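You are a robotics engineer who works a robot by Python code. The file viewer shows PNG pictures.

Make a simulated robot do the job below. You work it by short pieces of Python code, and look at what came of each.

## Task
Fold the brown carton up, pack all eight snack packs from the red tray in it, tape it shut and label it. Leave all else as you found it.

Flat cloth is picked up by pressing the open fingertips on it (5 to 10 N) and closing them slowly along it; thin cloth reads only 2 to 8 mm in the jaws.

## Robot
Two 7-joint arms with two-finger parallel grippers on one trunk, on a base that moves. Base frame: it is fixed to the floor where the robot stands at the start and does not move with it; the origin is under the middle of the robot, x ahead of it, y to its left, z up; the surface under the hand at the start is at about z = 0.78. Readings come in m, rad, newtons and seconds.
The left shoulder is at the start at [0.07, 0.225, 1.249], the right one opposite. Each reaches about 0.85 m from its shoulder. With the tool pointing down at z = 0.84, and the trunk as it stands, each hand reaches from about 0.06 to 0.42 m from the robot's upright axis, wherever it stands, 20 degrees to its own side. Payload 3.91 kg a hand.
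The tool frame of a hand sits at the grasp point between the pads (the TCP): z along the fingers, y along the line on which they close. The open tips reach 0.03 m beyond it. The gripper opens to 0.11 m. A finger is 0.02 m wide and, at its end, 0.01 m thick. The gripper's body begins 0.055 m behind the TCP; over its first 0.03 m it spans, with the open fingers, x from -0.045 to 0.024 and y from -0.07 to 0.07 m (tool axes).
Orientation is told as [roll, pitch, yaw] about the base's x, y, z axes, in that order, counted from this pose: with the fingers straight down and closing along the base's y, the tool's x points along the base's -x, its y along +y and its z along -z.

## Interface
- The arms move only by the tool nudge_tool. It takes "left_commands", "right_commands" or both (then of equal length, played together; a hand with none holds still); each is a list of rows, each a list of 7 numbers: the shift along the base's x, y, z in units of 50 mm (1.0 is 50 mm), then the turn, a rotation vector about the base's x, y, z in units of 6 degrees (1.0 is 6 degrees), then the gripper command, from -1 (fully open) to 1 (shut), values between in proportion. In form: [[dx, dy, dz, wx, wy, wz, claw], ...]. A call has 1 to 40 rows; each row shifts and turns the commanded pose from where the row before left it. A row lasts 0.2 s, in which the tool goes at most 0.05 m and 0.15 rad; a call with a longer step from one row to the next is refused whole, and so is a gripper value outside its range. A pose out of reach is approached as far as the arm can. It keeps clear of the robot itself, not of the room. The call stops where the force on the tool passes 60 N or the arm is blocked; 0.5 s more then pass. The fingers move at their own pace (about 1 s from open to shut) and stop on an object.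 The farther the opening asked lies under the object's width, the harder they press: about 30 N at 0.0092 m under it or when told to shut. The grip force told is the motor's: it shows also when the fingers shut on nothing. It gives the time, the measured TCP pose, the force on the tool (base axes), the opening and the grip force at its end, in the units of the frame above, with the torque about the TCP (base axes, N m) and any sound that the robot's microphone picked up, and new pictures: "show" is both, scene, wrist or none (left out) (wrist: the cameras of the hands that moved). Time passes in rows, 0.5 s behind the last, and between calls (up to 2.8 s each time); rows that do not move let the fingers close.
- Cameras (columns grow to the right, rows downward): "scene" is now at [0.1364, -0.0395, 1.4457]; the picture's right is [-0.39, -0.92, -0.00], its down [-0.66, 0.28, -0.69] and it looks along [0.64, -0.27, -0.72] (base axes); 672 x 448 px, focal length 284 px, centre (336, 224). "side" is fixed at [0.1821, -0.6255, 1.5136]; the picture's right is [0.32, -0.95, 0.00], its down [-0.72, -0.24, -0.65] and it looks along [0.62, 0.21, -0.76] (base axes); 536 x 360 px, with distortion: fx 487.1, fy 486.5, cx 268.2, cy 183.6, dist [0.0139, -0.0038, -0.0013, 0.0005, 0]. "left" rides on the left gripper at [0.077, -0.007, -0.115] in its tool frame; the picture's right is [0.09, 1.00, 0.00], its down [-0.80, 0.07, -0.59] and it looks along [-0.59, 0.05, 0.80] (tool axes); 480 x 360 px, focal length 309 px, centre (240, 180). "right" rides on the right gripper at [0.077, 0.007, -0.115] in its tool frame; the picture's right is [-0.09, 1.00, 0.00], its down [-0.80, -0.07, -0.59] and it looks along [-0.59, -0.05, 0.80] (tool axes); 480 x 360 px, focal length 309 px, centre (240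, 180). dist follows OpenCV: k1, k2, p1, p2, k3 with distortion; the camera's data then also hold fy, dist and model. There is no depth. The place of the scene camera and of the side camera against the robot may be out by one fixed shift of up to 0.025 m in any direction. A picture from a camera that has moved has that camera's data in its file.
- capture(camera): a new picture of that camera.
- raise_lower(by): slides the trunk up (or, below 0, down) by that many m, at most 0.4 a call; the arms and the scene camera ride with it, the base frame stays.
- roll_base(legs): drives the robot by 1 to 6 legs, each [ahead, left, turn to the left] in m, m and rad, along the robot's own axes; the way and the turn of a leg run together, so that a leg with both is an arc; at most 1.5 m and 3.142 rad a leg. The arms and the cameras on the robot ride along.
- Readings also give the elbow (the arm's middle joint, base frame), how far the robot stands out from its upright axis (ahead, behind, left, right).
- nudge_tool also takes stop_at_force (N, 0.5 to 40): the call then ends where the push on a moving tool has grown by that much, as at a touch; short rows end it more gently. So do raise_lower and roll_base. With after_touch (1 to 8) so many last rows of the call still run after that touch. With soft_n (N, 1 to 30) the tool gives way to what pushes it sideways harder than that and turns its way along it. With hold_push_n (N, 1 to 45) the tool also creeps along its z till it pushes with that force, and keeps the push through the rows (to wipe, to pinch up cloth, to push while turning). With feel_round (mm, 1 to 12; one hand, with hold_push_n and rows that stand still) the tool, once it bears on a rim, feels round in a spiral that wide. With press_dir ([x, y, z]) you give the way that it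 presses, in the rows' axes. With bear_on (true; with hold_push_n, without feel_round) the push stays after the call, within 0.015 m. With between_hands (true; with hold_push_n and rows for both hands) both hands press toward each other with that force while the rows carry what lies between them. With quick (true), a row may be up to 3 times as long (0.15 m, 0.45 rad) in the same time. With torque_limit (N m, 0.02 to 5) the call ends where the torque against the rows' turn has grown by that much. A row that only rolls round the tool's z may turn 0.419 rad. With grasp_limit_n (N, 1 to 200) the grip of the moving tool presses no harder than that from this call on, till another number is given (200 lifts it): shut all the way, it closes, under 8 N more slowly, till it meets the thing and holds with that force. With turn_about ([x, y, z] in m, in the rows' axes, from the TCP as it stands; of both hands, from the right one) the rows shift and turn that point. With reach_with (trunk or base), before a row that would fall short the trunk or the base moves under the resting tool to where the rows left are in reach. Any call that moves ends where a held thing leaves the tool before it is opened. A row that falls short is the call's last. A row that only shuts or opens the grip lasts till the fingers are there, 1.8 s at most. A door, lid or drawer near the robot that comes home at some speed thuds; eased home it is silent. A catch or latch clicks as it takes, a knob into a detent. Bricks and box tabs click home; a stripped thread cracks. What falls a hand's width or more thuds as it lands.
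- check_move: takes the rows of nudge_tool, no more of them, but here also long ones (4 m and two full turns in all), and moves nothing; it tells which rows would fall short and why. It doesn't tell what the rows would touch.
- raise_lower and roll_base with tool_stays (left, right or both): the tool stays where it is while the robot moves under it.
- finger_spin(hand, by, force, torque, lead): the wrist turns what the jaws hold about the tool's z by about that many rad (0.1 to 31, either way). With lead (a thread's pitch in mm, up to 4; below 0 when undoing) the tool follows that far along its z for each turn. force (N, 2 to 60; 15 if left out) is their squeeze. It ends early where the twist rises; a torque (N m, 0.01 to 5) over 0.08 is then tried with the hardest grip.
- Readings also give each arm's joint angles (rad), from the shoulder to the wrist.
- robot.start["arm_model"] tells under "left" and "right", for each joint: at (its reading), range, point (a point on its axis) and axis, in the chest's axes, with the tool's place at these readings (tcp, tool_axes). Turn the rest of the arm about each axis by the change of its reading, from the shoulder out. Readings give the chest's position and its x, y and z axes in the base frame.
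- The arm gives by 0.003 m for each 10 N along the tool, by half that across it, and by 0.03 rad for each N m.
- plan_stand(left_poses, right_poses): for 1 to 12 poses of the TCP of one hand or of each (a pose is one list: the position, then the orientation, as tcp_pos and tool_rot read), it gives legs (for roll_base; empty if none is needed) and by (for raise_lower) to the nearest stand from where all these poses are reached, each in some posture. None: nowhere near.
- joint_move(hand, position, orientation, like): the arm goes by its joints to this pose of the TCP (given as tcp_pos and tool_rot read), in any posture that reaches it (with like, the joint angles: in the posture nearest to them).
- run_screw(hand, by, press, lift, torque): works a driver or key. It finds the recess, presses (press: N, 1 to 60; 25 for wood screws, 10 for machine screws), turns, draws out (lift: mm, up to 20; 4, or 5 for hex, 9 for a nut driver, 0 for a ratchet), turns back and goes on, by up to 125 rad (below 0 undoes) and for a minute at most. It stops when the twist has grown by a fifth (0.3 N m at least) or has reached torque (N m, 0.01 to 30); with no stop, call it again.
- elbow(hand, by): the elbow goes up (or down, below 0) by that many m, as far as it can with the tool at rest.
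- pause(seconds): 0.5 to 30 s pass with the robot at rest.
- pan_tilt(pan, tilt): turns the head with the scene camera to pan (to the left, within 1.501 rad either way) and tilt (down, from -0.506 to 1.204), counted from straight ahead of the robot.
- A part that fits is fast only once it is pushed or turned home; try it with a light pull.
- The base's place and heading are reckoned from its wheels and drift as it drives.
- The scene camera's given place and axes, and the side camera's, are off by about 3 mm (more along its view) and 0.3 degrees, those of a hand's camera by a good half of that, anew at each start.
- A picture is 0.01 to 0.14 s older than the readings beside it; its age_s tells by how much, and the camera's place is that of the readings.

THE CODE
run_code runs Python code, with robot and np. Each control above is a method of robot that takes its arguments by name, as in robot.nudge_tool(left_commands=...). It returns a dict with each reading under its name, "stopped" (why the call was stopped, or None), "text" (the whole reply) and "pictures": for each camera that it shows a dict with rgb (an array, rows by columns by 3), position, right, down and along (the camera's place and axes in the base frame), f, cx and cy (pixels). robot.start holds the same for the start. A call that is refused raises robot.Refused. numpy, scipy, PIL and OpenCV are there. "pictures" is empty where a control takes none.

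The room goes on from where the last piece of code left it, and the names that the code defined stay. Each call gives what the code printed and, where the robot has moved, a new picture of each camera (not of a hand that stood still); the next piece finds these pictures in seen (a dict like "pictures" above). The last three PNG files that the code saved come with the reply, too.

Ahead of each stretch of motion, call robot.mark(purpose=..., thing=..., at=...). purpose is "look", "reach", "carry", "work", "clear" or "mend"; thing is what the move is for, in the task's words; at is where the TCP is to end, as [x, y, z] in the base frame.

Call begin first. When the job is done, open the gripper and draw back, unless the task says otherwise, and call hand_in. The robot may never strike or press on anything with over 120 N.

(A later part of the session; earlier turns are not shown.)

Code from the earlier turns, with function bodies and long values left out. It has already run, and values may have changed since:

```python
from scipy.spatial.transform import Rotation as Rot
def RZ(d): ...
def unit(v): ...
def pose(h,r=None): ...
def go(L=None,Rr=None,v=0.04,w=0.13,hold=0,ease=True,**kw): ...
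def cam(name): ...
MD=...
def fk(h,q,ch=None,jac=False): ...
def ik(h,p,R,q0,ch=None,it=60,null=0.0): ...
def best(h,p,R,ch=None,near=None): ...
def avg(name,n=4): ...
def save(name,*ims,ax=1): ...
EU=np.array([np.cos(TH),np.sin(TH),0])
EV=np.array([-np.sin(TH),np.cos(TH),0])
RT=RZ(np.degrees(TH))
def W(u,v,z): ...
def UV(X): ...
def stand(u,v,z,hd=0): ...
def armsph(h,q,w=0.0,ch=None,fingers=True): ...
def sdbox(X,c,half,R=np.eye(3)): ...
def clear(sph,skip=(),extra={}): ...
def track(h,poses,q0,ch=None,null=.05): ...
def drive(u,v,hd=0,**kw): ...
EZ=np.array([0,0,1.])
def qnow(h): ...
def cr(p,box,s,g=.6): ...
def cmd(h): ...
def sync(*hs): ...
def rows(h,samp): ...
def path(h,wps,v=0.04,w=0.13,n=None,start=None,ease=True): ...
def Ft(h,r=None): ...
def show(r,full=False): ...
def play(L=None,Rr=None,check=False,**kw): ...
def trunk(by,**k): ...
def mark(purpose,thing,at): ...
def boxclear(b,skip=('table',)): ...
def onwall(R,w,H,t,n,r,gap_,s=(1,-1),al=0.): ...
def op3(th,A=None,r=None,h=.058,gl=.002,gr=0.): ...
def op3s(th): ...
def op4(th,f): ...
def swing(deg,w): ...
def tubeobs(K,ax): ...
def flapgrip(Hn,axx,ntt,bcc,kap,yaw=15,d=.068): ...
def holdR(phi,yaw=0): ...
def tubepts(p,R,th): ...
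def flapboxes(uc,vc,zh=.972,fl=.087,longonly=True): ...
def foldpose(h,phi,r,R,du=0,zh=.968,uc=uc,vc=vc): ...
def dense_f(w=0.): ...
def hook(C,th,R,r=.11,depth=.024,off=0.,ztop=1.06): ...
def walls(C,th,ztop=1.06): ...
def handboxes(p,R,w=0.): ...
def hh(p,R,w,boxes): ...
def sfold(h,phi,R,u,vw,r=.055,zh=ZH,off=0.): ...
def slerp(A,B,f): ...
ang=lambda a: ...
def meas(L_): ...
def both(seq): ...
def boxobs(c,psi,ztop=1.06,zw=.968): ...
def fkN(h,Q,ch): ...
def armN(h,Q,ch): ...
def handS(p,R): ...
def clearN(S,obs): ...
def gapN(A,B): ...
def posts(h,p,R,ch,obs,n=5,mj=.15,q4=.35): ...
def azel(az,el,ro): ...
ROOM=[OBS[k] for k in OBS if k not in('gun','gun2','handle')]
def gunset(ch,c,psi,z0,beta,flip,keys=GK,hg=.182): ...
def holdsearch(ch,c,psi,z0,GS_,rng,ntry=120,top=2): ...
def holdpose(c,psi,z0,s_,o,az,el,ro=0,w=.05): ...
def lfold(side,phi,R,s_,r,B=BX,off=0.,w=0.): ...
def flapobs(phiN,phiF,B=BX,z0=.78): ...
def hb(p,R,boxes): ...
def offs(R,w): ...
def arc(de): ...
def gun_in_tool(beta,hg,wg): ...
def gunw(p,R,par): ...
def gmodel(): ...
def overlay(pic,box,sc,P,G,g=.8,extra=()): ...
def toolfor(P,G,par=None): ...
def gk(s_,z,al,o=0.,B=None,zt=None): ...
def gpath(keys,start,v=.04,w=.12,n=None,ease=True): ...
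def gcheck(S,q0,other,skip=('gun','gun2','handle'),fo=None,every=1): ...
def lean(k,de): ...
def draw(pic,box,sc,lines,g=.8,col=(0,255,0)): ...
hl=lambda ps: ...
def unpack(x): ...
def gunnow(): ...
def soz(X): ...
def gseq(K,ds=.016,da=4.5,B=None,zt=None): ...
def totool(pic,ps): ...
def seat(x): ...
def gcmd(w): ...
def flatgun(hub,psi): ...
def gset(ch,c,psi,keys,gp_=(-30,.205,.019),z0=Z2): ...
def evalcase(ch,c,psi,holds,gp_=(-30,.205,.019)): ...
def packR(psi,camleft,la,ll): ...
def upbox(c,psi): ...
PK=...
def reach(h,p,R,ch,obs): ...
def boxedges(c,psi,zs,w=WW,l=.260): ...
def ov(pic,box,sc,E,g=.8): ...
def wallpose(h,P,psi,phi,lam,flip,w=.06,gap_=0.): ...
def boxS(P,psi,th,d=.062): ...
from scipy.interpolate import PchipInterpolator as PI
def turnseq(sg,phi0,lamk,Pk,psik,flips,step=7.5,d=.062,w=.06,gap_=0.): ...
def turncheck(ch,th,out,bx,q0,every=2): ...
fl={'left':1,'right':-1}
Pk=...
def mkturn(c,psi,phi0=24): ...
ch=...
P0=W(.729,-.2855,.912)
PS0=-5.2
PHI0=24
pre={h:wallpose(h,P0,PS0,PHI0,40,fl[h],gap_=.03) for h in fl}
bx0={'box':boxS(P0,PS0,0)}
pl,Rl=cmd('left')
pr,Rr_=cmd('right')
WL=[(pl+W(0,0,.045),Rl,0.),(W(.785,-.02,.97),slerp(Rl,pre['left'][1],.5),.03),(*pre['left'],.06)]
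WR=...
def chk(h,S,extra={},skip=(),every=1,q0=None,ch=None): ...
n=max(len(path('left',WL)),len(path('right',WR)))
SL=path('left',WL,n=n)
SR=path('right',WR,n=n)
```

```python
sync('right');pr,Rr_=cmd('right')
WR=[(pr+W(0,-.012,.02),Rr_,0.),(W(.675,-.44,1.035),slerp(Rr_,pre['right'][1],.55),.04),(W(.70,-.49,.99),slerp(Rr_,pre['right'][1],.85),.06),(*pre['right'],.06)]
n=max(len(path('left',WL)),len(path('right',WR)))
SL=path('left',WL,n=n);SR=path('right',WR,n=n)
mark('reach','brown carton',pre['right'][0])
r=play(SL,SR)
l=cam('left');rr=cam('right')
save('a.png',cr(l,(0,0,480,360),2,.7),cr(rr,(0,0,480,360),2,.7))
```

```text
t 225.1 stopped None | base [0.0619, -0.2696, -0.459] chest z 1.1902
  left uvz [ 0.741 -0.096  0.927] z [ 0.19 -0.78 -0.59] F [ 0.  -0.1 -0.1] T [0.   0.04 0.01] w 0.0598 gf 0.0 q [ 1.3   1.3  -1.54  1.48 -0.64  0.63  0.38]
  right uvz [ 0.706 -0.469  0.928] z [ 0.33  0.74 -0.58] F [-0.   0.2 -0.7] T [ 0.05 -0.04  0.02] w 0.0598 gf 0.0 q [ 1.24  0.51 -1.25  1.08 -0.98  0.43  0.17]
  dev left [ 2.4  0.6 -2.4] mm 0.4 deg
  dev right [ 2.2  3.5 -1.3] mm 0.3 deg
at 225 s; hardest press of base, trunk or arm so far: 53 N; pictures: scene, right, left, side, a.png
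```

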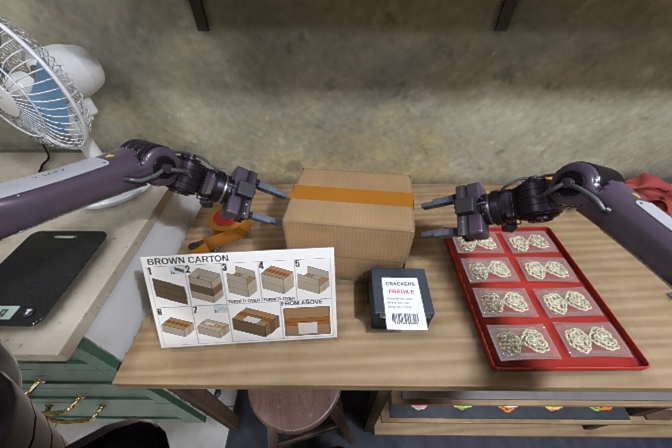

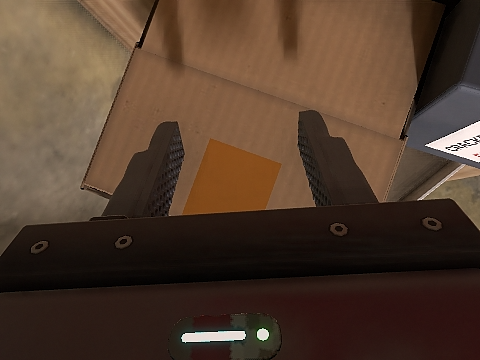

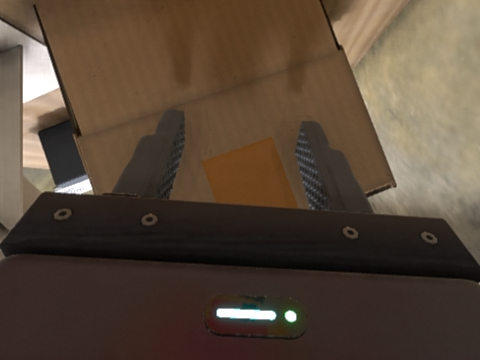

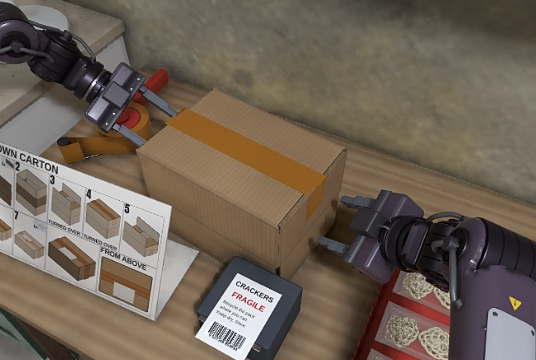

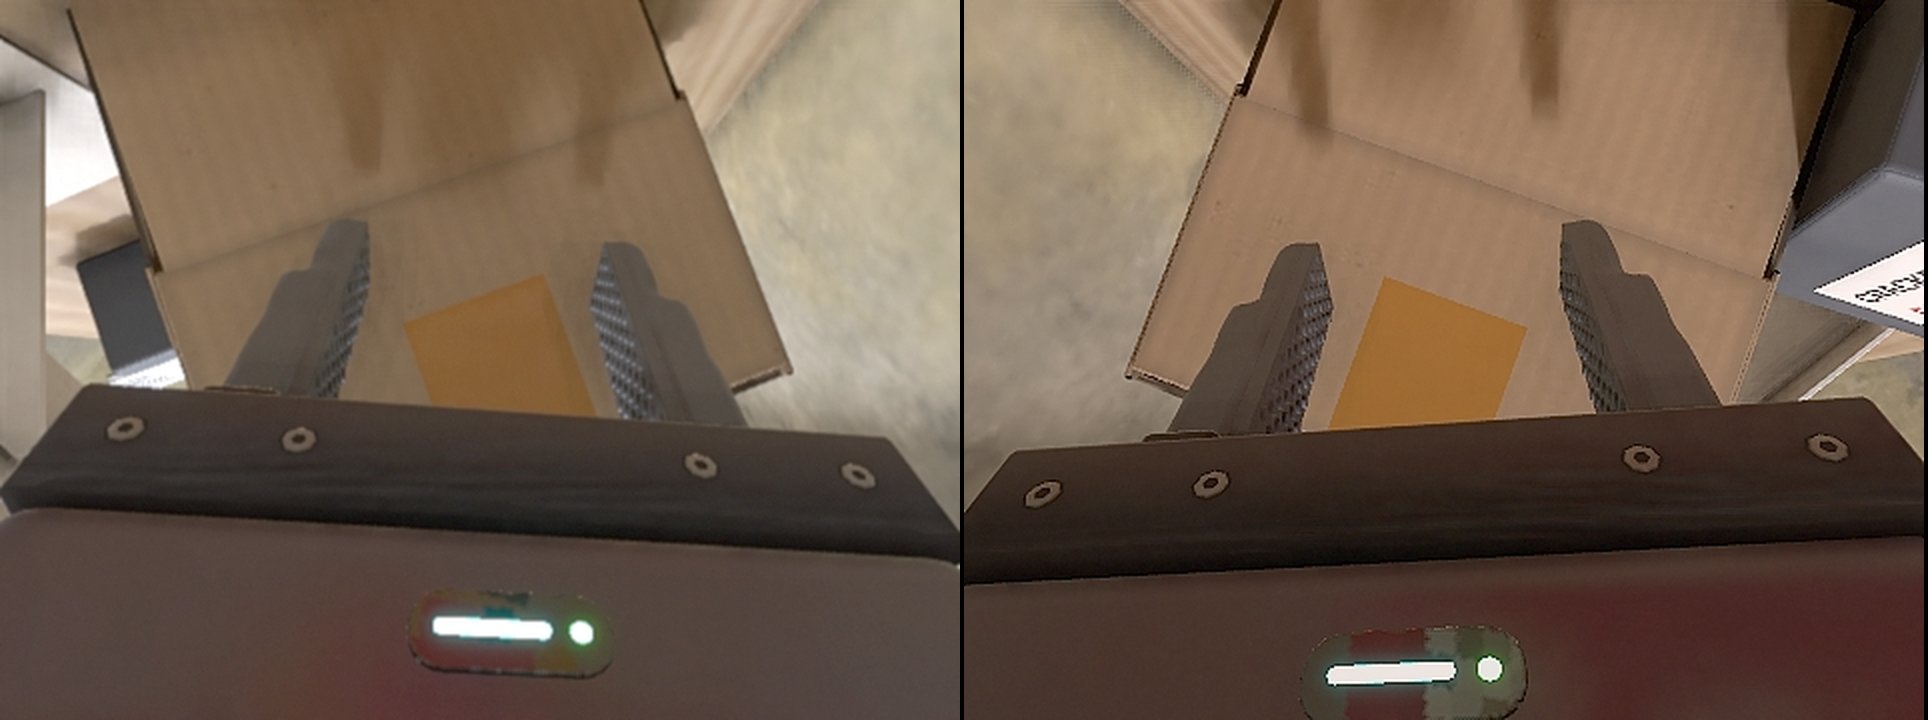

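```python
LC0,RC0=l,rr
for st in[(-.254,1.11,-15.8),(-.28,1.11,0),(-.31,1.11,13),(-.31,1.11,11)]:
    ch=stand(.11,*st)
    for h in fl:
        q=ik(h,*pose(h),qnow(h),ch)[0:2];print(st,h,q[0].round(2),round(q[1],4),clear(armsph(h,q[0],.06,ch),(),bx0),UV(fk(h,q[0],ch)[2][3]))
```

```text
(-0.254, 1.11, -15.8) left [ 1.46  1.34 -1.47  1.56 -0.83  0.62  0.43] 0.0002 (0.03, 'box') [0.401 0.195 1.099]
(-0.254, 1.11, -15.8) right [ 1.35  0.55 -1.19  1.15 -1.09  0.43  0.27] 0.0002 (0.025, 'box') [ 0.329 -0.697  1.057]
(-0.28, 1.11, 0) left [ 1.53  0.86 -1.52  1.24 -0.93  0.69  0.31] 0.0001 (0.03, 'box') [0.391 0.158 1.098]
(-0.28, 1.11, 0) right [ 1.13  1.01 -0.99  1.55 -1.01  0.35  0.44] 0.0001 (0.026, 'box') [ 0.343 -0.751  1.044]
(-0.31, 1.11, 13) left [ 1.61  0.41 -1.68  0.82 -0.96  0.9   0.19] 0.0 (0.03, 'box') [0.381 0.086 1.115]
(-0.31, 1.11, 13) right [ 0.89  1.4  -0.87  1.81 -0.78  0.38  0.62] 0.0 (0.026, 'box') [ 0.353 -0.787  1.077]
(-0.31, 1.11, 11) left [ 1.6   0.49 -1.65  0.89 -0.97  0.86  0.2 ] 0.0002 (0.03, 'box') [0.381 0.096 1.112]
(-0.31, 1.11, 11) right [ 0.94  1.33 -0.88  1.77 -0.84  0.36  0.59] 0.0001 (0.026, 'box') [ 0.353 -0.786  1.066]
at 225 s; hardest press of base, trunk or arm so far: 53 N; pictures: none, as the robot has not moved
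```

```python
mark('reach','brown carton',pose('right')[0])
r=trunk(-0.08,tool_stays='both')
r=drive(.11,-.31,12,tool_stays='both');sync()
r=robot.pan_tilt(pan=-0.38,tilt=0.80);show(r)
a=avg('scene',4);b=avg('side',4);l=cam('left');rr=cam('right')
E=boxedges((.729,-.2855),-5.2,(.78,.974))
save('a.png',ov(a,(0,0,672,448),2,E));save('b.png',cr(l,(0,0,480,360),2,.7),cr(rr,(0,0,480,360),2,.7))
```

```text
t 226.8 stopped None | base [0.0619, -0.2696, -0.459] chest z 1.1129
  left uvz [ 0.739 -0.096  0.929] z [ 0.19 -0.78 -0.59] F [-0.6 -0.1 -0.1] T [0.04 0.03 0.01] w 0.0598 gf 0.0 q [ 1.44  1.34 -1.47  1.55 -0.83  0.64  0.42]
  right uvz [ 0.706 -0.469  0.929] z [ 0.33  0.74 -0.58] F [-0.8  0.3  1.3] T [-0.    0.02  0.02] w 0.0598 gf 0.0 q [ 1.35  0.55 -1.21  1.16 -1.07  0.43  0.28]
leg [ 0.002 -0.057] 0.4851799387799147
t 231.9 stopped None | base [0.0544, -0.3231, 0.019] chest z 1.1143
  left uvz [ 0.745 -0.092  0.928] z [ 0.18 -0.79 -0.59] F [0.1 0.7 0. ] T [-0.01  0.05 -0.02] w 0.0598 gf 0.1 q [ 1.61  0.52 -1.64  1.   -0.93  0.82  0.25]
  right uvz [ 0.708 -0.466  0.929] z [ 0.33  0.74 -0.59] F [-0.  -0.5 -0.4] T [-0.03 -0.04 -0.02] w 0.0598 gf 0.0 q [ 0.9   1.44 -0.91  1.85 -0.74  0.39  0.63]
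stand [ 0.112 -0.308  0.   ] 11.588619810748565
t 233.3 stopped None | base [0.0544, -0.3232, 0.019] chest z 1.1142
  left uvz [ 0.743 -0.092  0.93 ] z [ 0.19 -0.79 -0.59] F [ 0.4 -0.7  0.2] T [0.02 0.01 0.03] w 0.0598 gf 0.0 q [ 1.61  0.53 -1.64  1.01 -0.93  0.81  0.25]
  right uvz [ 0.706 -0.466  0.929] z [ 0.33  0.74 -0.59] F [ 0.2 -0.7 -0.8] T [ 0.01  0.02 -0.01] w 0.0598 gf 0.2 q [ 0.9   1.44 -0.9   1.86 -0.74  0.39  0.63]
at 233 s; hardest press of base, trunk or arm so far: 53 N; pictures: scene, right, left, side, a.png, b.png
```

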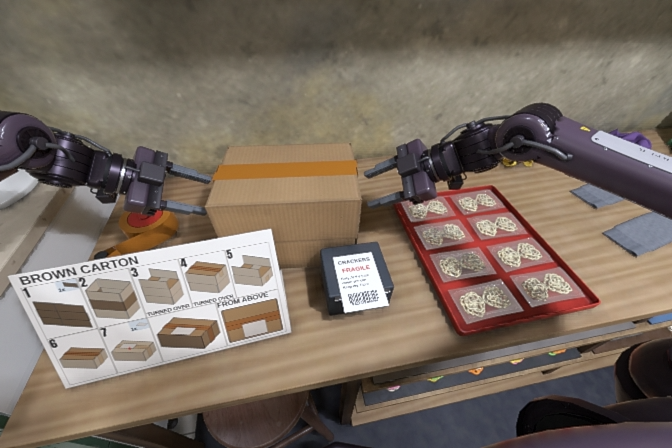

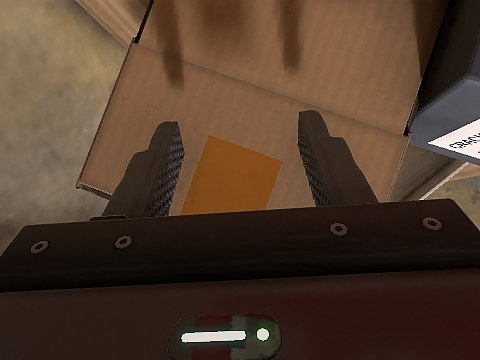

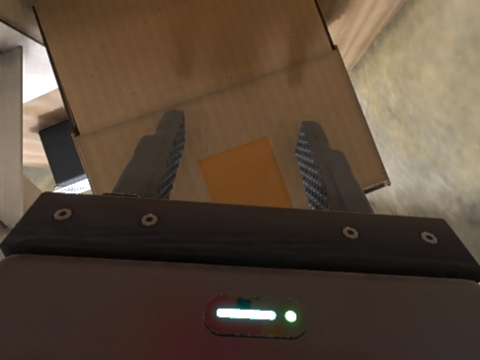

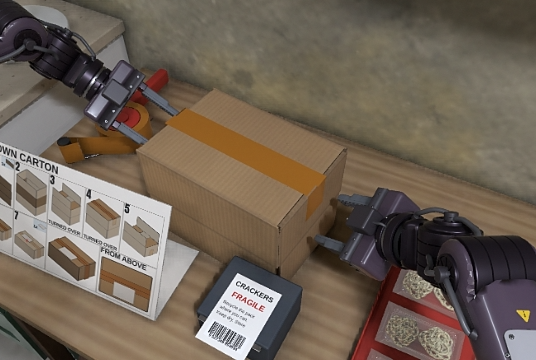

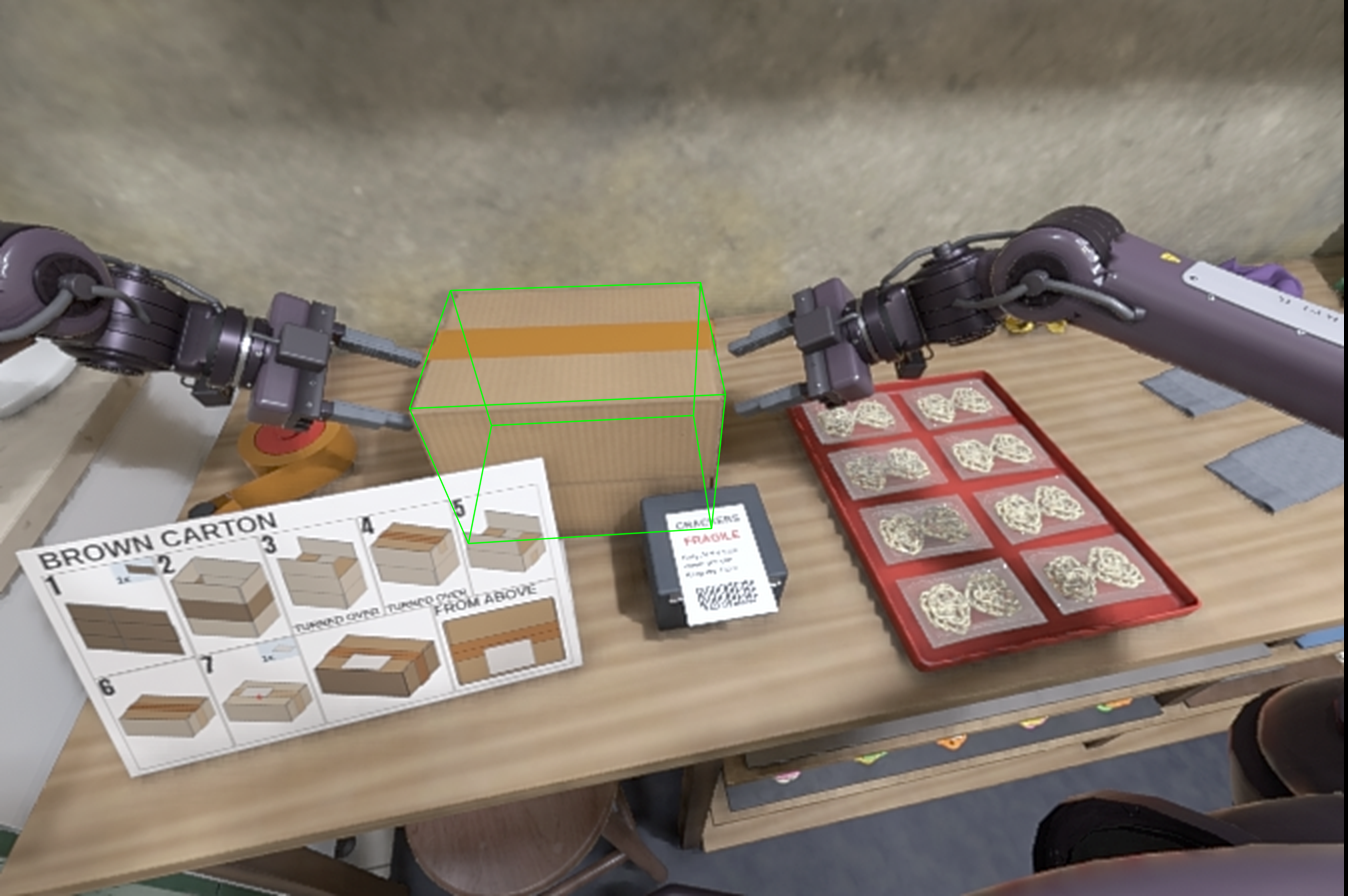

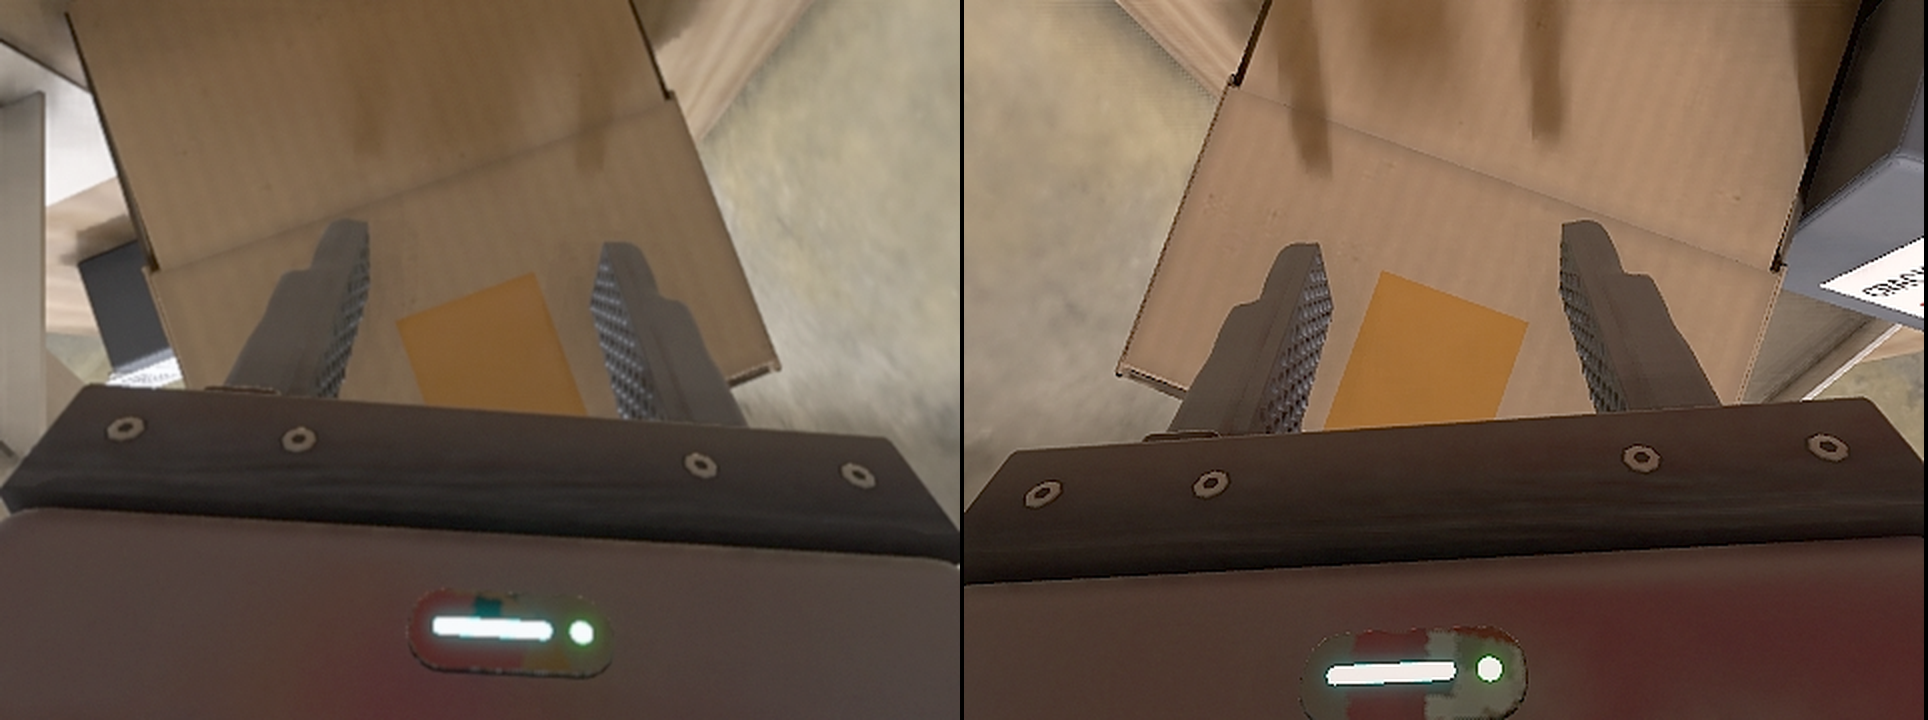

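```python
P0=W(.730,-.285,.912)
g1={h:wallpose(h,P0,PS0,PHI0,40,fl[h],gap_=.006) for h in fl}
g2={h:wallpose(h,P0,PS0,PHI0,40,fl[h],gap_=-.010) for h in fl}
mark('reach','brown carton',g2['right'][0])
r=go(L=[(*g1['left'],.06),(*g2['left'],.06)],Rr=[(*g1['right'],.06),(*g2['right'],.06)],v=.005,ease=False,stop_at_force=4)
def sq():
    pl,pr=pose('left')[0],pose('right')[0];d_=unit(pl-pr)
    print('span %.4f'%np.linalg.norm(pl-pr),'mid',UV((pl+pr)/2),'psi %.1f'%np.degrees(np.arctan2(-(d_@EU),d_@EV)),'roll %.1f'%np.degrees(np.arcsin(d_[2])),'F',Ft('left'),Ft('right'))
sq();print('nominal',np.linalg.norm(wallpose('left',P0,PS0,PHI0,40,1)[0]-wallpose('right',P0,PS0,PHI0,40,-1)[0]))
```

```text
t 235.4 stopped stopped in row 8 (left hand): the force on the tool changed by as much as was asked; the commanded pose now lies on the row's line, as far along as the tool got | base [0.0541, -0.3235, 0.019] chest z 1.114
  left uvz [ 0.734 -0.118  0.932] z [ 0.19 -0.78 -0.59] F [-0.6  1.4 -0.4] T [ 0.08  0.01 -0.07] w 0.06 gf 0.3 q [ 1.58  0.55 -1.57  1.12 -0.91  0.72  0.32]
  right uvz [ 0.703 -0.444  0.93 ] z [ 0.33  0.74 -0.59] F [ 0.4 -2.2 -0.1] T [ 0.03  0.02 -0.06] w 0.0601 gf 0.2 q [ 0.91  1.4  -0.9   1.88 -0.75  0.33  0.66]
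  dev left [-1.5 18.1  2. ] mm 0.4 deg
  dev right [ -5.2 -12.    0.2] mm 0.4 deg
span 0.3278 mid [ 0.719 -0.281  0.931] psi -5.4 roll 0.3 F [-0.6  1.4 -0.4] [ 0.4 -2.2 -0.1]
nominal 0.3175328435614964
at 235 s; hardest press of base, trunk or arm so far: 53 N; pictures: scene, right, left, side
```

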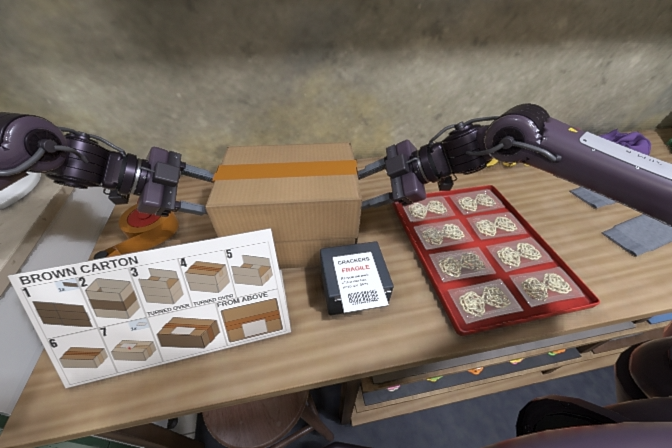

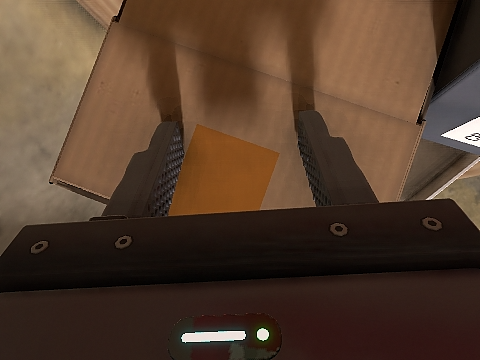

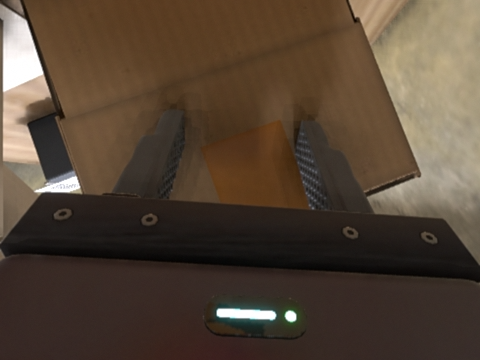

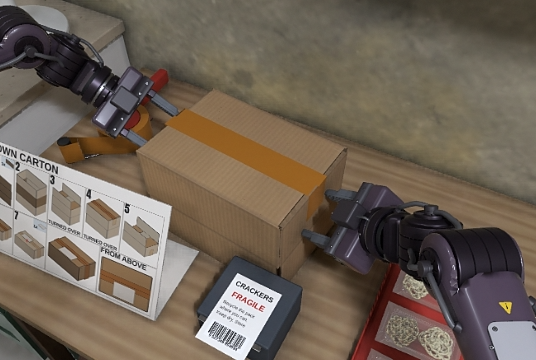

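```python
sync();e2=RT@RZ(PS0)[:,1]
pl,Rl=cmd('left');pr,Rr_=cmd('right')
r=go(L=[(pl-.0045*e2,Rl,.06)],Rr=[(pr+.0045*e2,Rr_,.06)],v=.003,ease=False,hold=2)
sq()
```

```text
t 236.3 stopped None | base [0.0541, -0.3234, 0.019] chest z 1.114
  left uvz [ 0.735 -0.12   0.932] z [ 0.19 -0.78 -0.59] F [-0.7  8.8  2. ] T [ 0.19  0.08 -0.25] w 0.0601 gf 0.6 q [ 1.58  0.55 -1.58  1.11 -0.92  0.72  0.31]
  right uvz [ 0.706 -0.443  0.93 ] z [ 0.34  0.73 -0.59] F [ 0.4 -9.5  0.8] T [-0.05 -0.08 -0.24] w 0.0599 gf 0.9 q [ 0.91  1.39 -0.9   1.88 -0.76  0.32  0.66]
  dev left [0.9 2.6 0.2] mm 0.2 deg
  dev right [ 1.6 -3.5  0.1] mm 0.6 deg
span 0.3248 mid [ 0.72  -0.282  0.931] psi -5.1 roll 0.3 F [-0.7  8.8  2. ] [ 0.4 -9.5  0.8]
at 236 s; hardest press of base, trunk or arm so far: 53 N; pictures: scene, side
```

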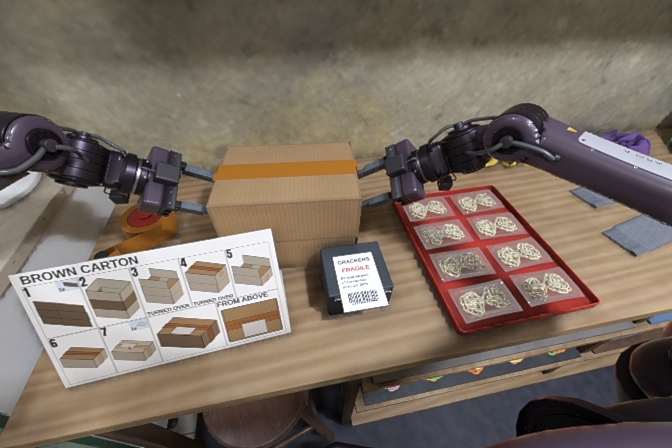

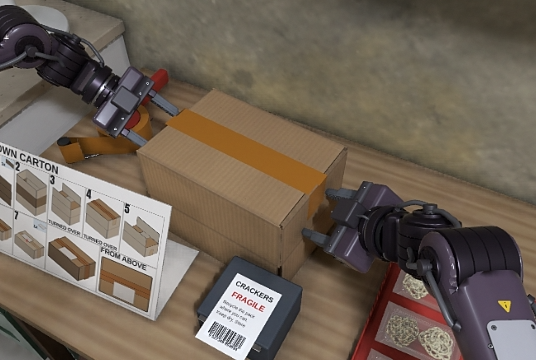

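```python
pl,Rl=cmd('left');pr,Rr_=cmd('right')
tl,tr=pl+.03*Rl[:,2],pr+.03*Rr_[:,2]
Pm=(tl+tr)/2;ax=unit(tl-tr);psm=np.degrees(np.arctan2(-(ax@EU),ax@EV));gapm=np.linalg.norm(tl-tr)/2-.130-.009*np.sin(np.radians(40))
print(UV(Pm),psm,gapm,ax[2])
u0,v0,z0_=UV(Pm);CB=(0.758,-0.333)
Pk=[(0,u0,v0,z0_+.03),(45,.725,-.295,1.025),(90,.71,-.305,1.06),(130,.70,-.32,1.045),(162,CB[0]-.015,CB[1],.945),(180,CB[0],CB[1],.862)]
lamk=[(0,40),(50,32),(90,14),(120,-12),(150,-34),(180,-42)]
def turnposes(th,gap_,yawfix=-1.2):
    lam=PI(*zip(*lamk))(th);P=PI([k[0] for k in Pk],[k[1:] for k in Pk])(th);ps=np.interp(th,[0,90,180],[psm,2,0]);out={h:[] for h in fl}
    for i in range(len(th)):
        M=RT@RZ(ps[i]);nb=Rot.from_rotvec(-np.radians(th[i])*M[:,1]).apply(EZ);Y=Rot.from_rotvec(np.radians(yawfix)*nb).as_matrix()
        for h in fl:
            p,R=wallpose(h,W(*P[i]),ps[i],PHI0+th[i],lam[i],fl[h],gap_=gap_);t=p+.03*R[:,2];R=Y@R
            out[h].append((t-.03*R[:,2],R,gcmd(.06)))
    return out,[boxS(W(*P[i]),ps[i],th[i]) for i in range(len(th))]
TH_=np.r_[0,3,np.arange(9,180,6.),180]
TO,TB=turnposes(TH_,gapm)
SS={h:path(h,[(*TO[h][0][:2],.06)],v=.012,n=3)+TO[h][1:] for h in fl}
for h in fl:
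    rw=np.array(rows(h,SS[h]));print(len(rw),np.linalg.norm(rw[:,:3],axis=1).max()*.05,np.linalg.norm(rw[:,3:6],axis=1).max()*np.radians(6))
    chk(h,SS[h],every=4)
print([boxclear(x,()) for x in TB[::3]])
play(SS['left'],SS['right'],check=True);
```

```text
[ 0.727 -0.282  0.913] -5.410142691400637 0.0007127654398208167 0.006573478696906786
35 0.029742074774695478 0.14473174071725026
l 0 [ 0.734 -0.123  0.936] [ 1.58  0.56 -1.56  1.14 -0.92  0.71  0.33] e0.000 (0.057, 'card')
l 4 [ 0.733 -0.123  0.967] [ 1.62  0.58 -1.53  1.18 -0.93  0.71  0.33] e0.000 (0.068, 'card')
l 8 [ 0.721 -0.129  1.011] [ 1.49  0.8  -1.38  1.52 -0.63  0.51  0.23] e0.000 (0.058, 'card')
l 12 [ 0.713 -0.135  1.036] [ 1.37  0.89 -1.34  1.64 -0.32  0.49 -0.03] e0.000 (0.047, 'card')
l 16 [ 0.702 -0.14   1.053] [ 1.31  0.87 -1.36  1.6  -0.11  0.67 -0.36] e0.000 (0.048, 'card')
l 20 [ 0.699 -0.146  1.058] [ 1.43  0.76 -1.48  1.4  -0.06  1.01 -0.72] e0.000 (0.059, 'card')
l 24 [ 0.701 -0.155  1.056] [ 1.74  0.57 -1.84  1.16 -0.07  1.3  -1.11] e0.000 (0.078, 'fan')
l 28 [ 0.719 -0.168  1.02 ] [ 1.97  0.4  -2.22  1.13  0.02  1.21 -1.43] e0.000 (0.09, 'card')
l 32 [ 0.745 -0.174  0.926] [ 1.97  0.33 -2.44  1.24  0.15  0.79 -1.77] e0.000 (0.071, 'card')
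l 34 [ 0.749 -0.174  0.88 ] [ 1.91  0.33 -2.49  1.28  0.22  0.61 -1.91] e0.000 (0.045, 'card')
35 0.029578481784645973 0.1451102933968634
r 0 [ 0.704 -0.44   0.935] [ 0.91  1.41 -0.88  1.91 -0.75  0.33  0.68] e0.000 (0.064, 'disp')
r 4 [ 0.703 -0.441  0.967] [ 0.95  1.45 -0.85  1.95 -0.76  0.31  0.72] e0.000 (0.087, 'disp')
r 8 [ 0.703 -0.449  1.01 ] [ 0.87  1.64 -0.89  2.08 -0.32  0.29  0.49] e0.000 (0.122, 'disp')
r 12 [ 0.705 -0.457  1.035] [ 0.81  1.69 -1.01  2.05  0.09  0.4   0.16] e0.000 (0.132, 'disp')
r 16 [ 0.706 -0.463  1.052] [ 0.78  1.59 -1.05  1.89  0.32  0.7  -0.16] e0.000 (0.129, 'disp')
r 20 [ 0.709 -0.469  1.056] [ 0.9   1.42 -1.04  1.64  0.15  1.11 -0.61] e0.000 (0.153, 'disp')
r 24 [ 0.709 -0.479  1.055] [ 1.79  1.26 -1.76  1.4  -0.68  1.37 -1.63] e0.000 (0.184, 'br4')
r 28 [ 0.724 -0.489  1.019] [ 2.23  1.11 -2.29  1.37 -0.81  1.23 -2.17] e0.000 (0.157, 'disp')
r 32 [ 0.747 -0.492  0.925] [ 2.13  1.22 -2.33  1.54 -0.55  0.8  -2.41] e0.000 (0.096, 'disp')
r 34 [ 0.75  -0.492  0.88 ] [ 2.02  1.26 -2.35  1.59 -0.37  0.65 -2.5 ] e0.000 (0.053, 'tray')
[(-0.004, 'disp'), (0.036, 'disp'), (0.054, 'card'), (0.05, 'card'), (0.043, 'card'), (0.047, 'card'), (0.068, 'card'), (0.072, 'card'), (0.06, 'card'), (0.04, 'card'), (0.031, 'table')]
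every row is in reach
at 236 s; hardest press of base, trunk or arm so far: 53 N; pictures: scene, side
```

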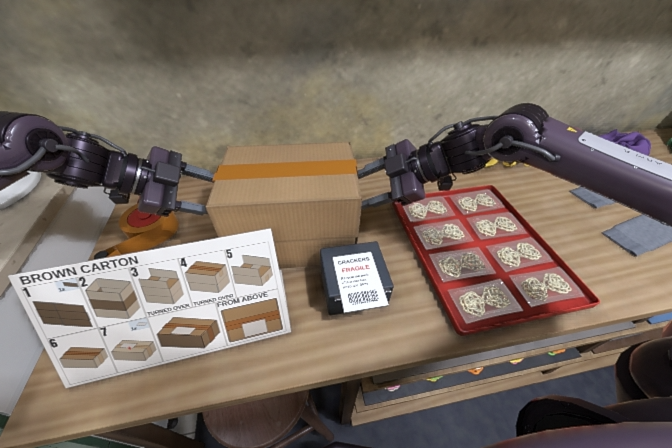

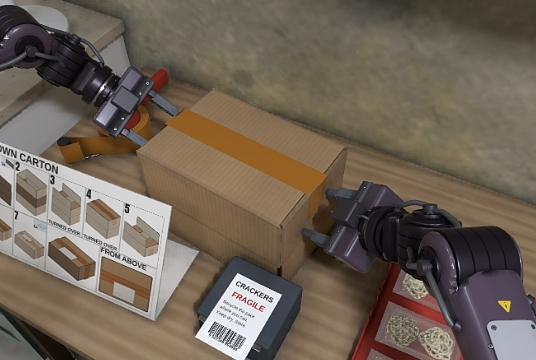

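```python
Pk=[(0,u0+.012,v0,z0_+.03),(45,.732,-.295,1.025),(90,.712,-.305,1.06),(130,.70,-.32,1.045),(162,CB[0]-.015,CB[1],.945),(180,CB[0],CB[1],.862)]
TO,TB=turnposes(TH_,gapm-.001)
SS={h:path(h,[(*TO[h][0][:2],.06)],v=.012,n=3)+TO[h][1:] for h in fl}
k=2+int(np.where(TH_==75)[0][0])+1
mark('carry','brown carton',SS['right'][-1][0])
r=play(SS['left'][:k],SS['right'][:k]);sq()
print(UV(r['left_elbow']),UV(r['right_elbow']))
```

```text
t 239.9 stopped None | base [0.0544, -0.3232, 0.019] chest z 1.1138
  left uvz [ 0.711 -0.136  1.049] z [ 0.44 -0.9   0.01] F [-0.6 10.3  0. ] T [ 0.07 -0.03  0.03] w 0.0598 gf 0.8 q [ 1.28  0.86 -1.31  1.59 -0.17  0.61 -0.29]
  right uvz [ 0.714 -0.465  1.049] z [0.43 0.9  0.03] F [-0.3 -9.7 -0.1] T [ 0.09  0.01 -0.04] w 0.06 gf 0.2 q [ 0.7   1.59 -0.95  1.9   0.26  0.62 -0.1 ]
  dev left [ 2.   3.4 -1.2] mm 1.0 deg
  dev right [ 4.1 -3.8  0.4] mm 0.6 deg
span 0.3286 mid [ 0.712 -0.3    1.049] psi 0.6 roll -0.1 F [-0.6 10.3  0. ] [-0.3 -9.7 -0.1]
[0.284 0.175 1.055] [ 0.303 -0.808  1.109]
at 240 s; hardest press of base, trunk or arm so far: 53 N; pictures: scene, right, left, side
```

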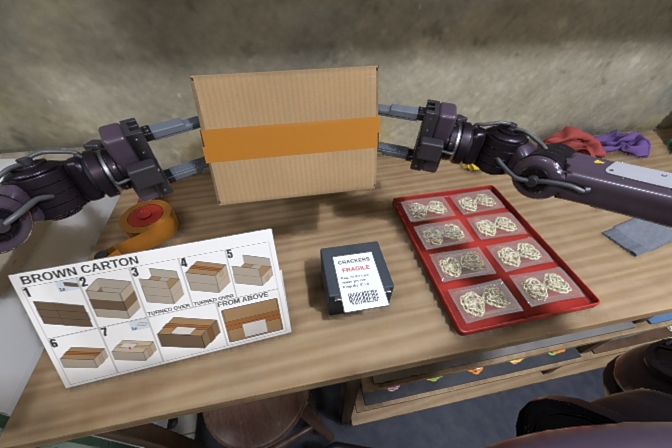

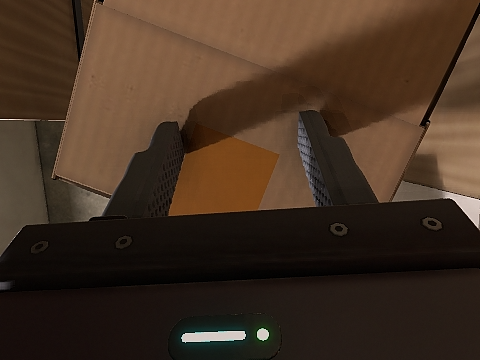

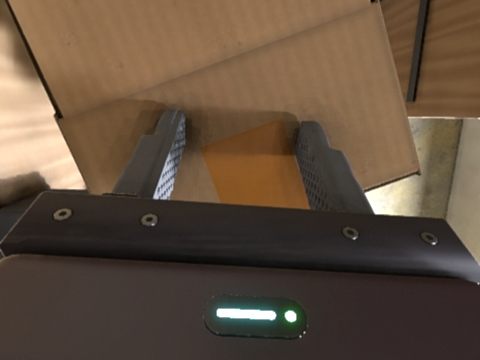

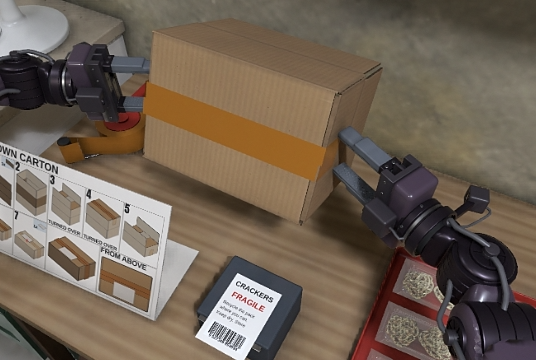

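```python
k2=2+int(np.where(TH_==159)[0][0])+1
r=play(SS['left'][k:k2],SS['right'][k:k2]);sq()
print(UV(r['left_elbow']),UV(r['right_elbow']))
chk('left',SS['left'][k2:]);chk('right',SS['right'][k2:]);
```

```text
t 243.2 stopped None | base [0.0542, -0.3234, 0.019] chest z 1.1154
  left uvz [ 0.731 -0.168  0.998] z [-0.01 -0.81 -0.59] F [-0.4 13.5 -0.6] T [ 0.15 -0.04 -0.02] w 0.0602 gf 0.3 q [ 1.97  0.35 -2.33  1.1   0.15  1.15 -1.44]
  right uvz [ 0.737 -0.495  0.993] z [-0.06  0.82 -0.57] F [  0.3 -12.7  -1.1] T [-0.09 -0.01  0.06] w 0.06 gf 0.4 q [ 2.22  1.11 -2.35  1.39 -0.7   1.14 -2.21]
  dev left [ 1.9  4.3 -0.5] mm 0.8 deg
  dev right [ 3.5 -4.4 -4.5] mm 0.3 deg
span 0.3276 mid [ 0.734 -0.331  0.995] psi 1.0 roll 0.8 F [-0.4 13.5 -0.6] [  0.3 -12.7  -1.1]
[0.377 0.069 1.21 ] [ 0.401 -0.749  1.185]
l 0 [ 0.737 -0.174  0.975] [ 2.    0.34 -2.39  1.16  0.18  1.02 -1.53] e0.000 (0.078, 'card')
l 1 [ 0.742 -0.175  0.952] [ 2.    0.32 -2.45  1.2   0.21  0.9  -1.62] e0.000 (0.078, 'card')
l 2 [ 0.745 -0.175  0.926] [ 1.99  0.31 -2.5   1.24  0.24  0.78 -1.71] e0.000 (0.071, 'card')
l 3 [ 0.748 -0.175  0.896] [ 1.96  0.3  -2.54  1.27  0.28  0.65 -1.8 ] e0.000 (0.061, 'card')
l 4 [ 0.749 -0.175  0.88 ] [ 1.92  0.31 -2.54  1.28  0.28  0.59 -1.87] e0.000 (0.045, 'card')
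r 0 [ 0.74  -0.492  0.975] [ 2.22  1.15 -2.36  1.45 -0.66  1.03 -2.26] e0.000 (0.119, 'disp')
r 1 [ 0.744 -0.492  0.952] [ 2.2   1.18 -2.37  1.5  -0.6   0.91 -2.32] e0.000 (0.105, 'disp')
r 2 [ 0.747 -0.491  0.925] [ 2.16  1.21 -2.38  1.55 -0.52  0.79 -2.38] e0.000 (0.096, 'disp')
r 3 [ 0.749 -0.491  0.896] [ 2.1   1.24 -2.39  1.59 -0.41  0.69 -2.45] e0.000 (0.072, 'tray')
r 4 [ 0.75  -0.491  0.88 ] [ 2.06  1.25 -2.4   1.61 -0.34  0.64 -2.48] e0.000 (0.053, 'tray')
at 243 s; hardest press of base, trunk or arm so far: 53 N; pictures: scene, right, left, side
```

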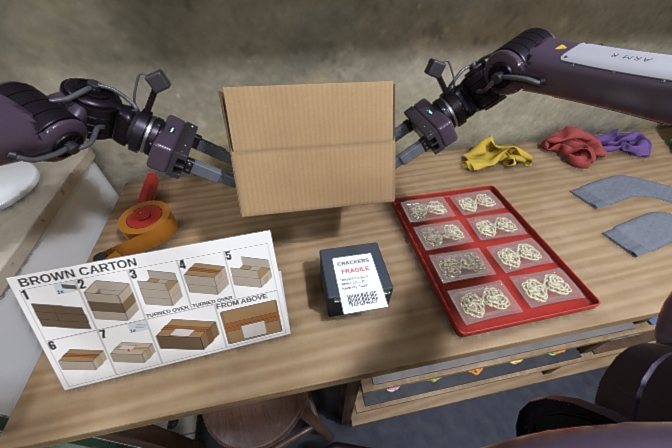

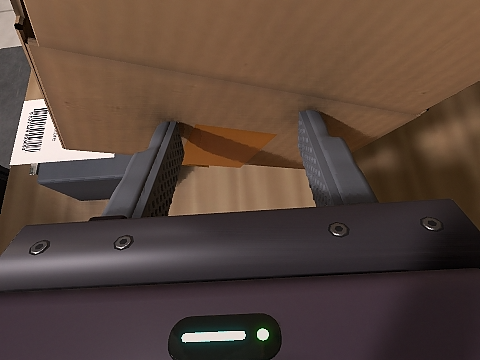

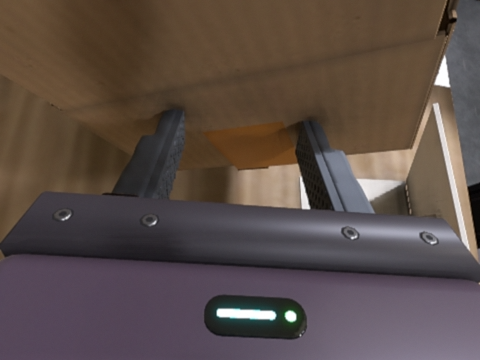

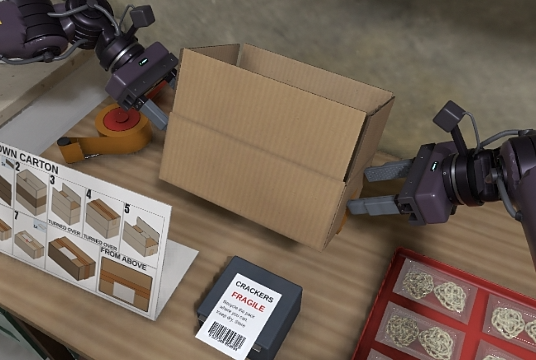

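```python
r=play(SS['left'][k2:],SS['right'][k2:]);sq()
pl,Rl=cmd('left');pr,Rr_=cmd('right')
dz=W(0,0,-.03)
r=go(L=[(pl+dz,Rl,.06)],Rr=[(pr+dz,Rr_,.06)],v=.004,ease=False,stop_at_force=2.5);sq()
```

```text
t 244.9 stopped None | base [0.0542, -0.3233, 0.019] chest z 1.1147
  left uvz [ 0.751 -0.172  0.878] z [ 0.29 -0.73 -0.62] F [-1.  10.1 -1. ] T [ 0.21 -0.05 -0.12] w 0.0602 gf 0.9 q [ 1.83  0.39 -2.33  1.26  0.03  0.63 -2.06]
  right uvz [ 0.754 -0.496  0.877] z [ 0.26  0.74 -0.62] F [ 0.7 -9.5 -0.6] T [-0.08  0.06 -0.18] w 0.06 gf 0.3 q [ 1.89  1.27 -2.18  1.57 -0.45  0.62 -2.55]
  dev left [ 1.2  3.4 -2.3] mm 0.6 deg
  dev right [ 3.5 -5.1 -3.2] mm 1.0 deg
span 0.3245 mid [ 0.752 -0.334  0.878] psi 0.6 roll 0.2 F [-1.  10.1 -1. ] [ 0.7 -9.5 -0.6]
t 246.4 stopped stopped in row 5 (right hand): the force on the tool changed by as much as was asked; the commanded pose now lies on the row's line, as far along as the tool got | base [0.0542, -0.3233, 0.019] chest z 1.1097
  left uvz [ 0.752 -0.17   0.868] z [ 0.29 -0.73 -0.62] F [-0.5  3.7 -1.2] T [ 0.05 -0.02  0.  ] w 0.0602 gf 0.2 q [ 1.8   0.41 -2.26  1.25 -0.05  0.63 -2.13]
  right uvz [ 0.754 -0.495  0.867] z [ 0.27  0.74 -0.62] F [ 0.  -3.6 -0.2] T [-0.04 -0.02 -0.03] w 0.06 gf 0.4 q [ 1.87  1.27 -2.18  1.57 -0.43  0.61 -2.55]
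  dev left [ 2.2  5.3 17.7] mm 0.7 deg
  dev right [ 3.6 -3.4 16.9] mm 1.1 deg
span 0.3247 mid [ 0.753 -0.332  0.868] psi 0.4 roll 0.1 F [-0.5  3.7 -1.2] [ 0.  -3.6 -0.2]
at 246 s; hardest press of base, trunk or arm so far: 53 N; pictures: scene, right, left, side
```

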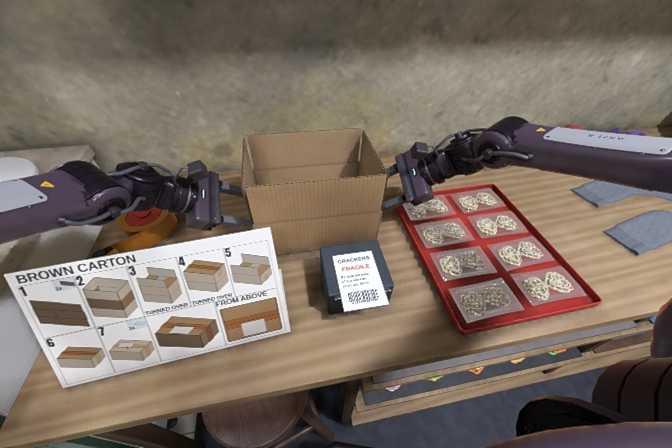

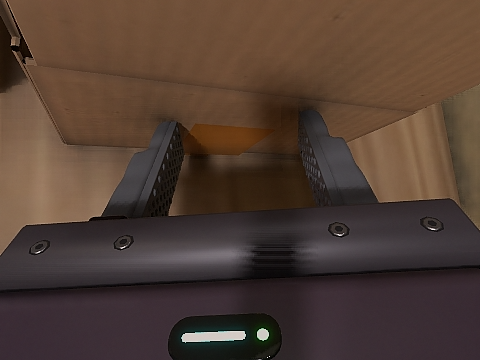

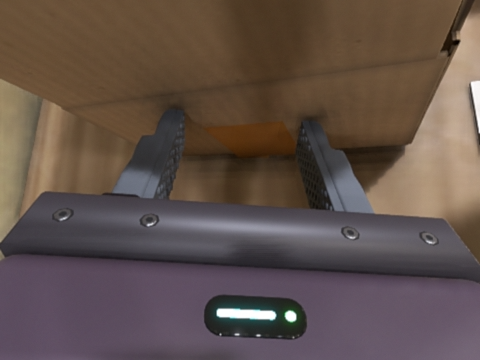

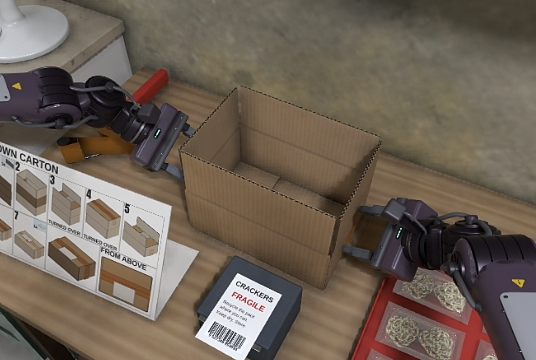

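```python
sync();pl,Rl=cmd('left');pr,Rr_=cmd('right')
dz=W(0,0,-.006)
r=go(L=[(pl+dz,Rl,.06)],Rr=[(pr+dz,Rr_,.06)],v=.003,ease=False,hold=3);sq()
print({k:v for k,v in r.items() if 'mean' in k})
a=avg('scene',4);b=avg('side',4)
E=boxedges((.760,-.335),0.4,(.78,.883,.972))
save('a.png',ov(a,(220,110,420,270),6,E));save('b.png',ov(b,(165,70,400,300),4,E))
```

```text
t 247.4 stopped None | base [0.0541, -0.3234, 0.019] chest z 1.11
  left uvz [ 0.751 -0.168  0.863] z [ 0.29 -0.73 -0.62] F [ 0.1  5.6 -0.7] T [-0.   -0.04  0.09] w 0.0602 gf 0.0 q [ 1.78  0.41 -2.27  1.24 -0.04  0.62 -2.13]
  right uvz [ 0.754 -0.493  0.863] z [ 0.26  0.75 -0.61] F [-0.2 -5.5  3.4] T [-0.02 -0.    0.07] w 0.0601 gf 0.0 q [ 1.85  1.26 -2.18  1.56 -0.41  0.63 -2.56]
  dev left [-0.9  2.3  1.2] mm 0.4 deg
  dev right [0.3 1.4 1.3] mm 0.9 deg
span 0.3256 mid [ 0.752 -0.33   0.863] psi 0.6 roll 0.1 F [ 0.1  5.6 -0.7] [-0.2 -5.5  3.4]
{'left_mean force': [1.07, 5.46, -0.67], 'right_mean force': [-1.18, -5.36, 3.39]}
at 247 s; hardest press of base, trunk or arm so far: 53 N; pictures: scene, right, left, side, a.png, b.png
```

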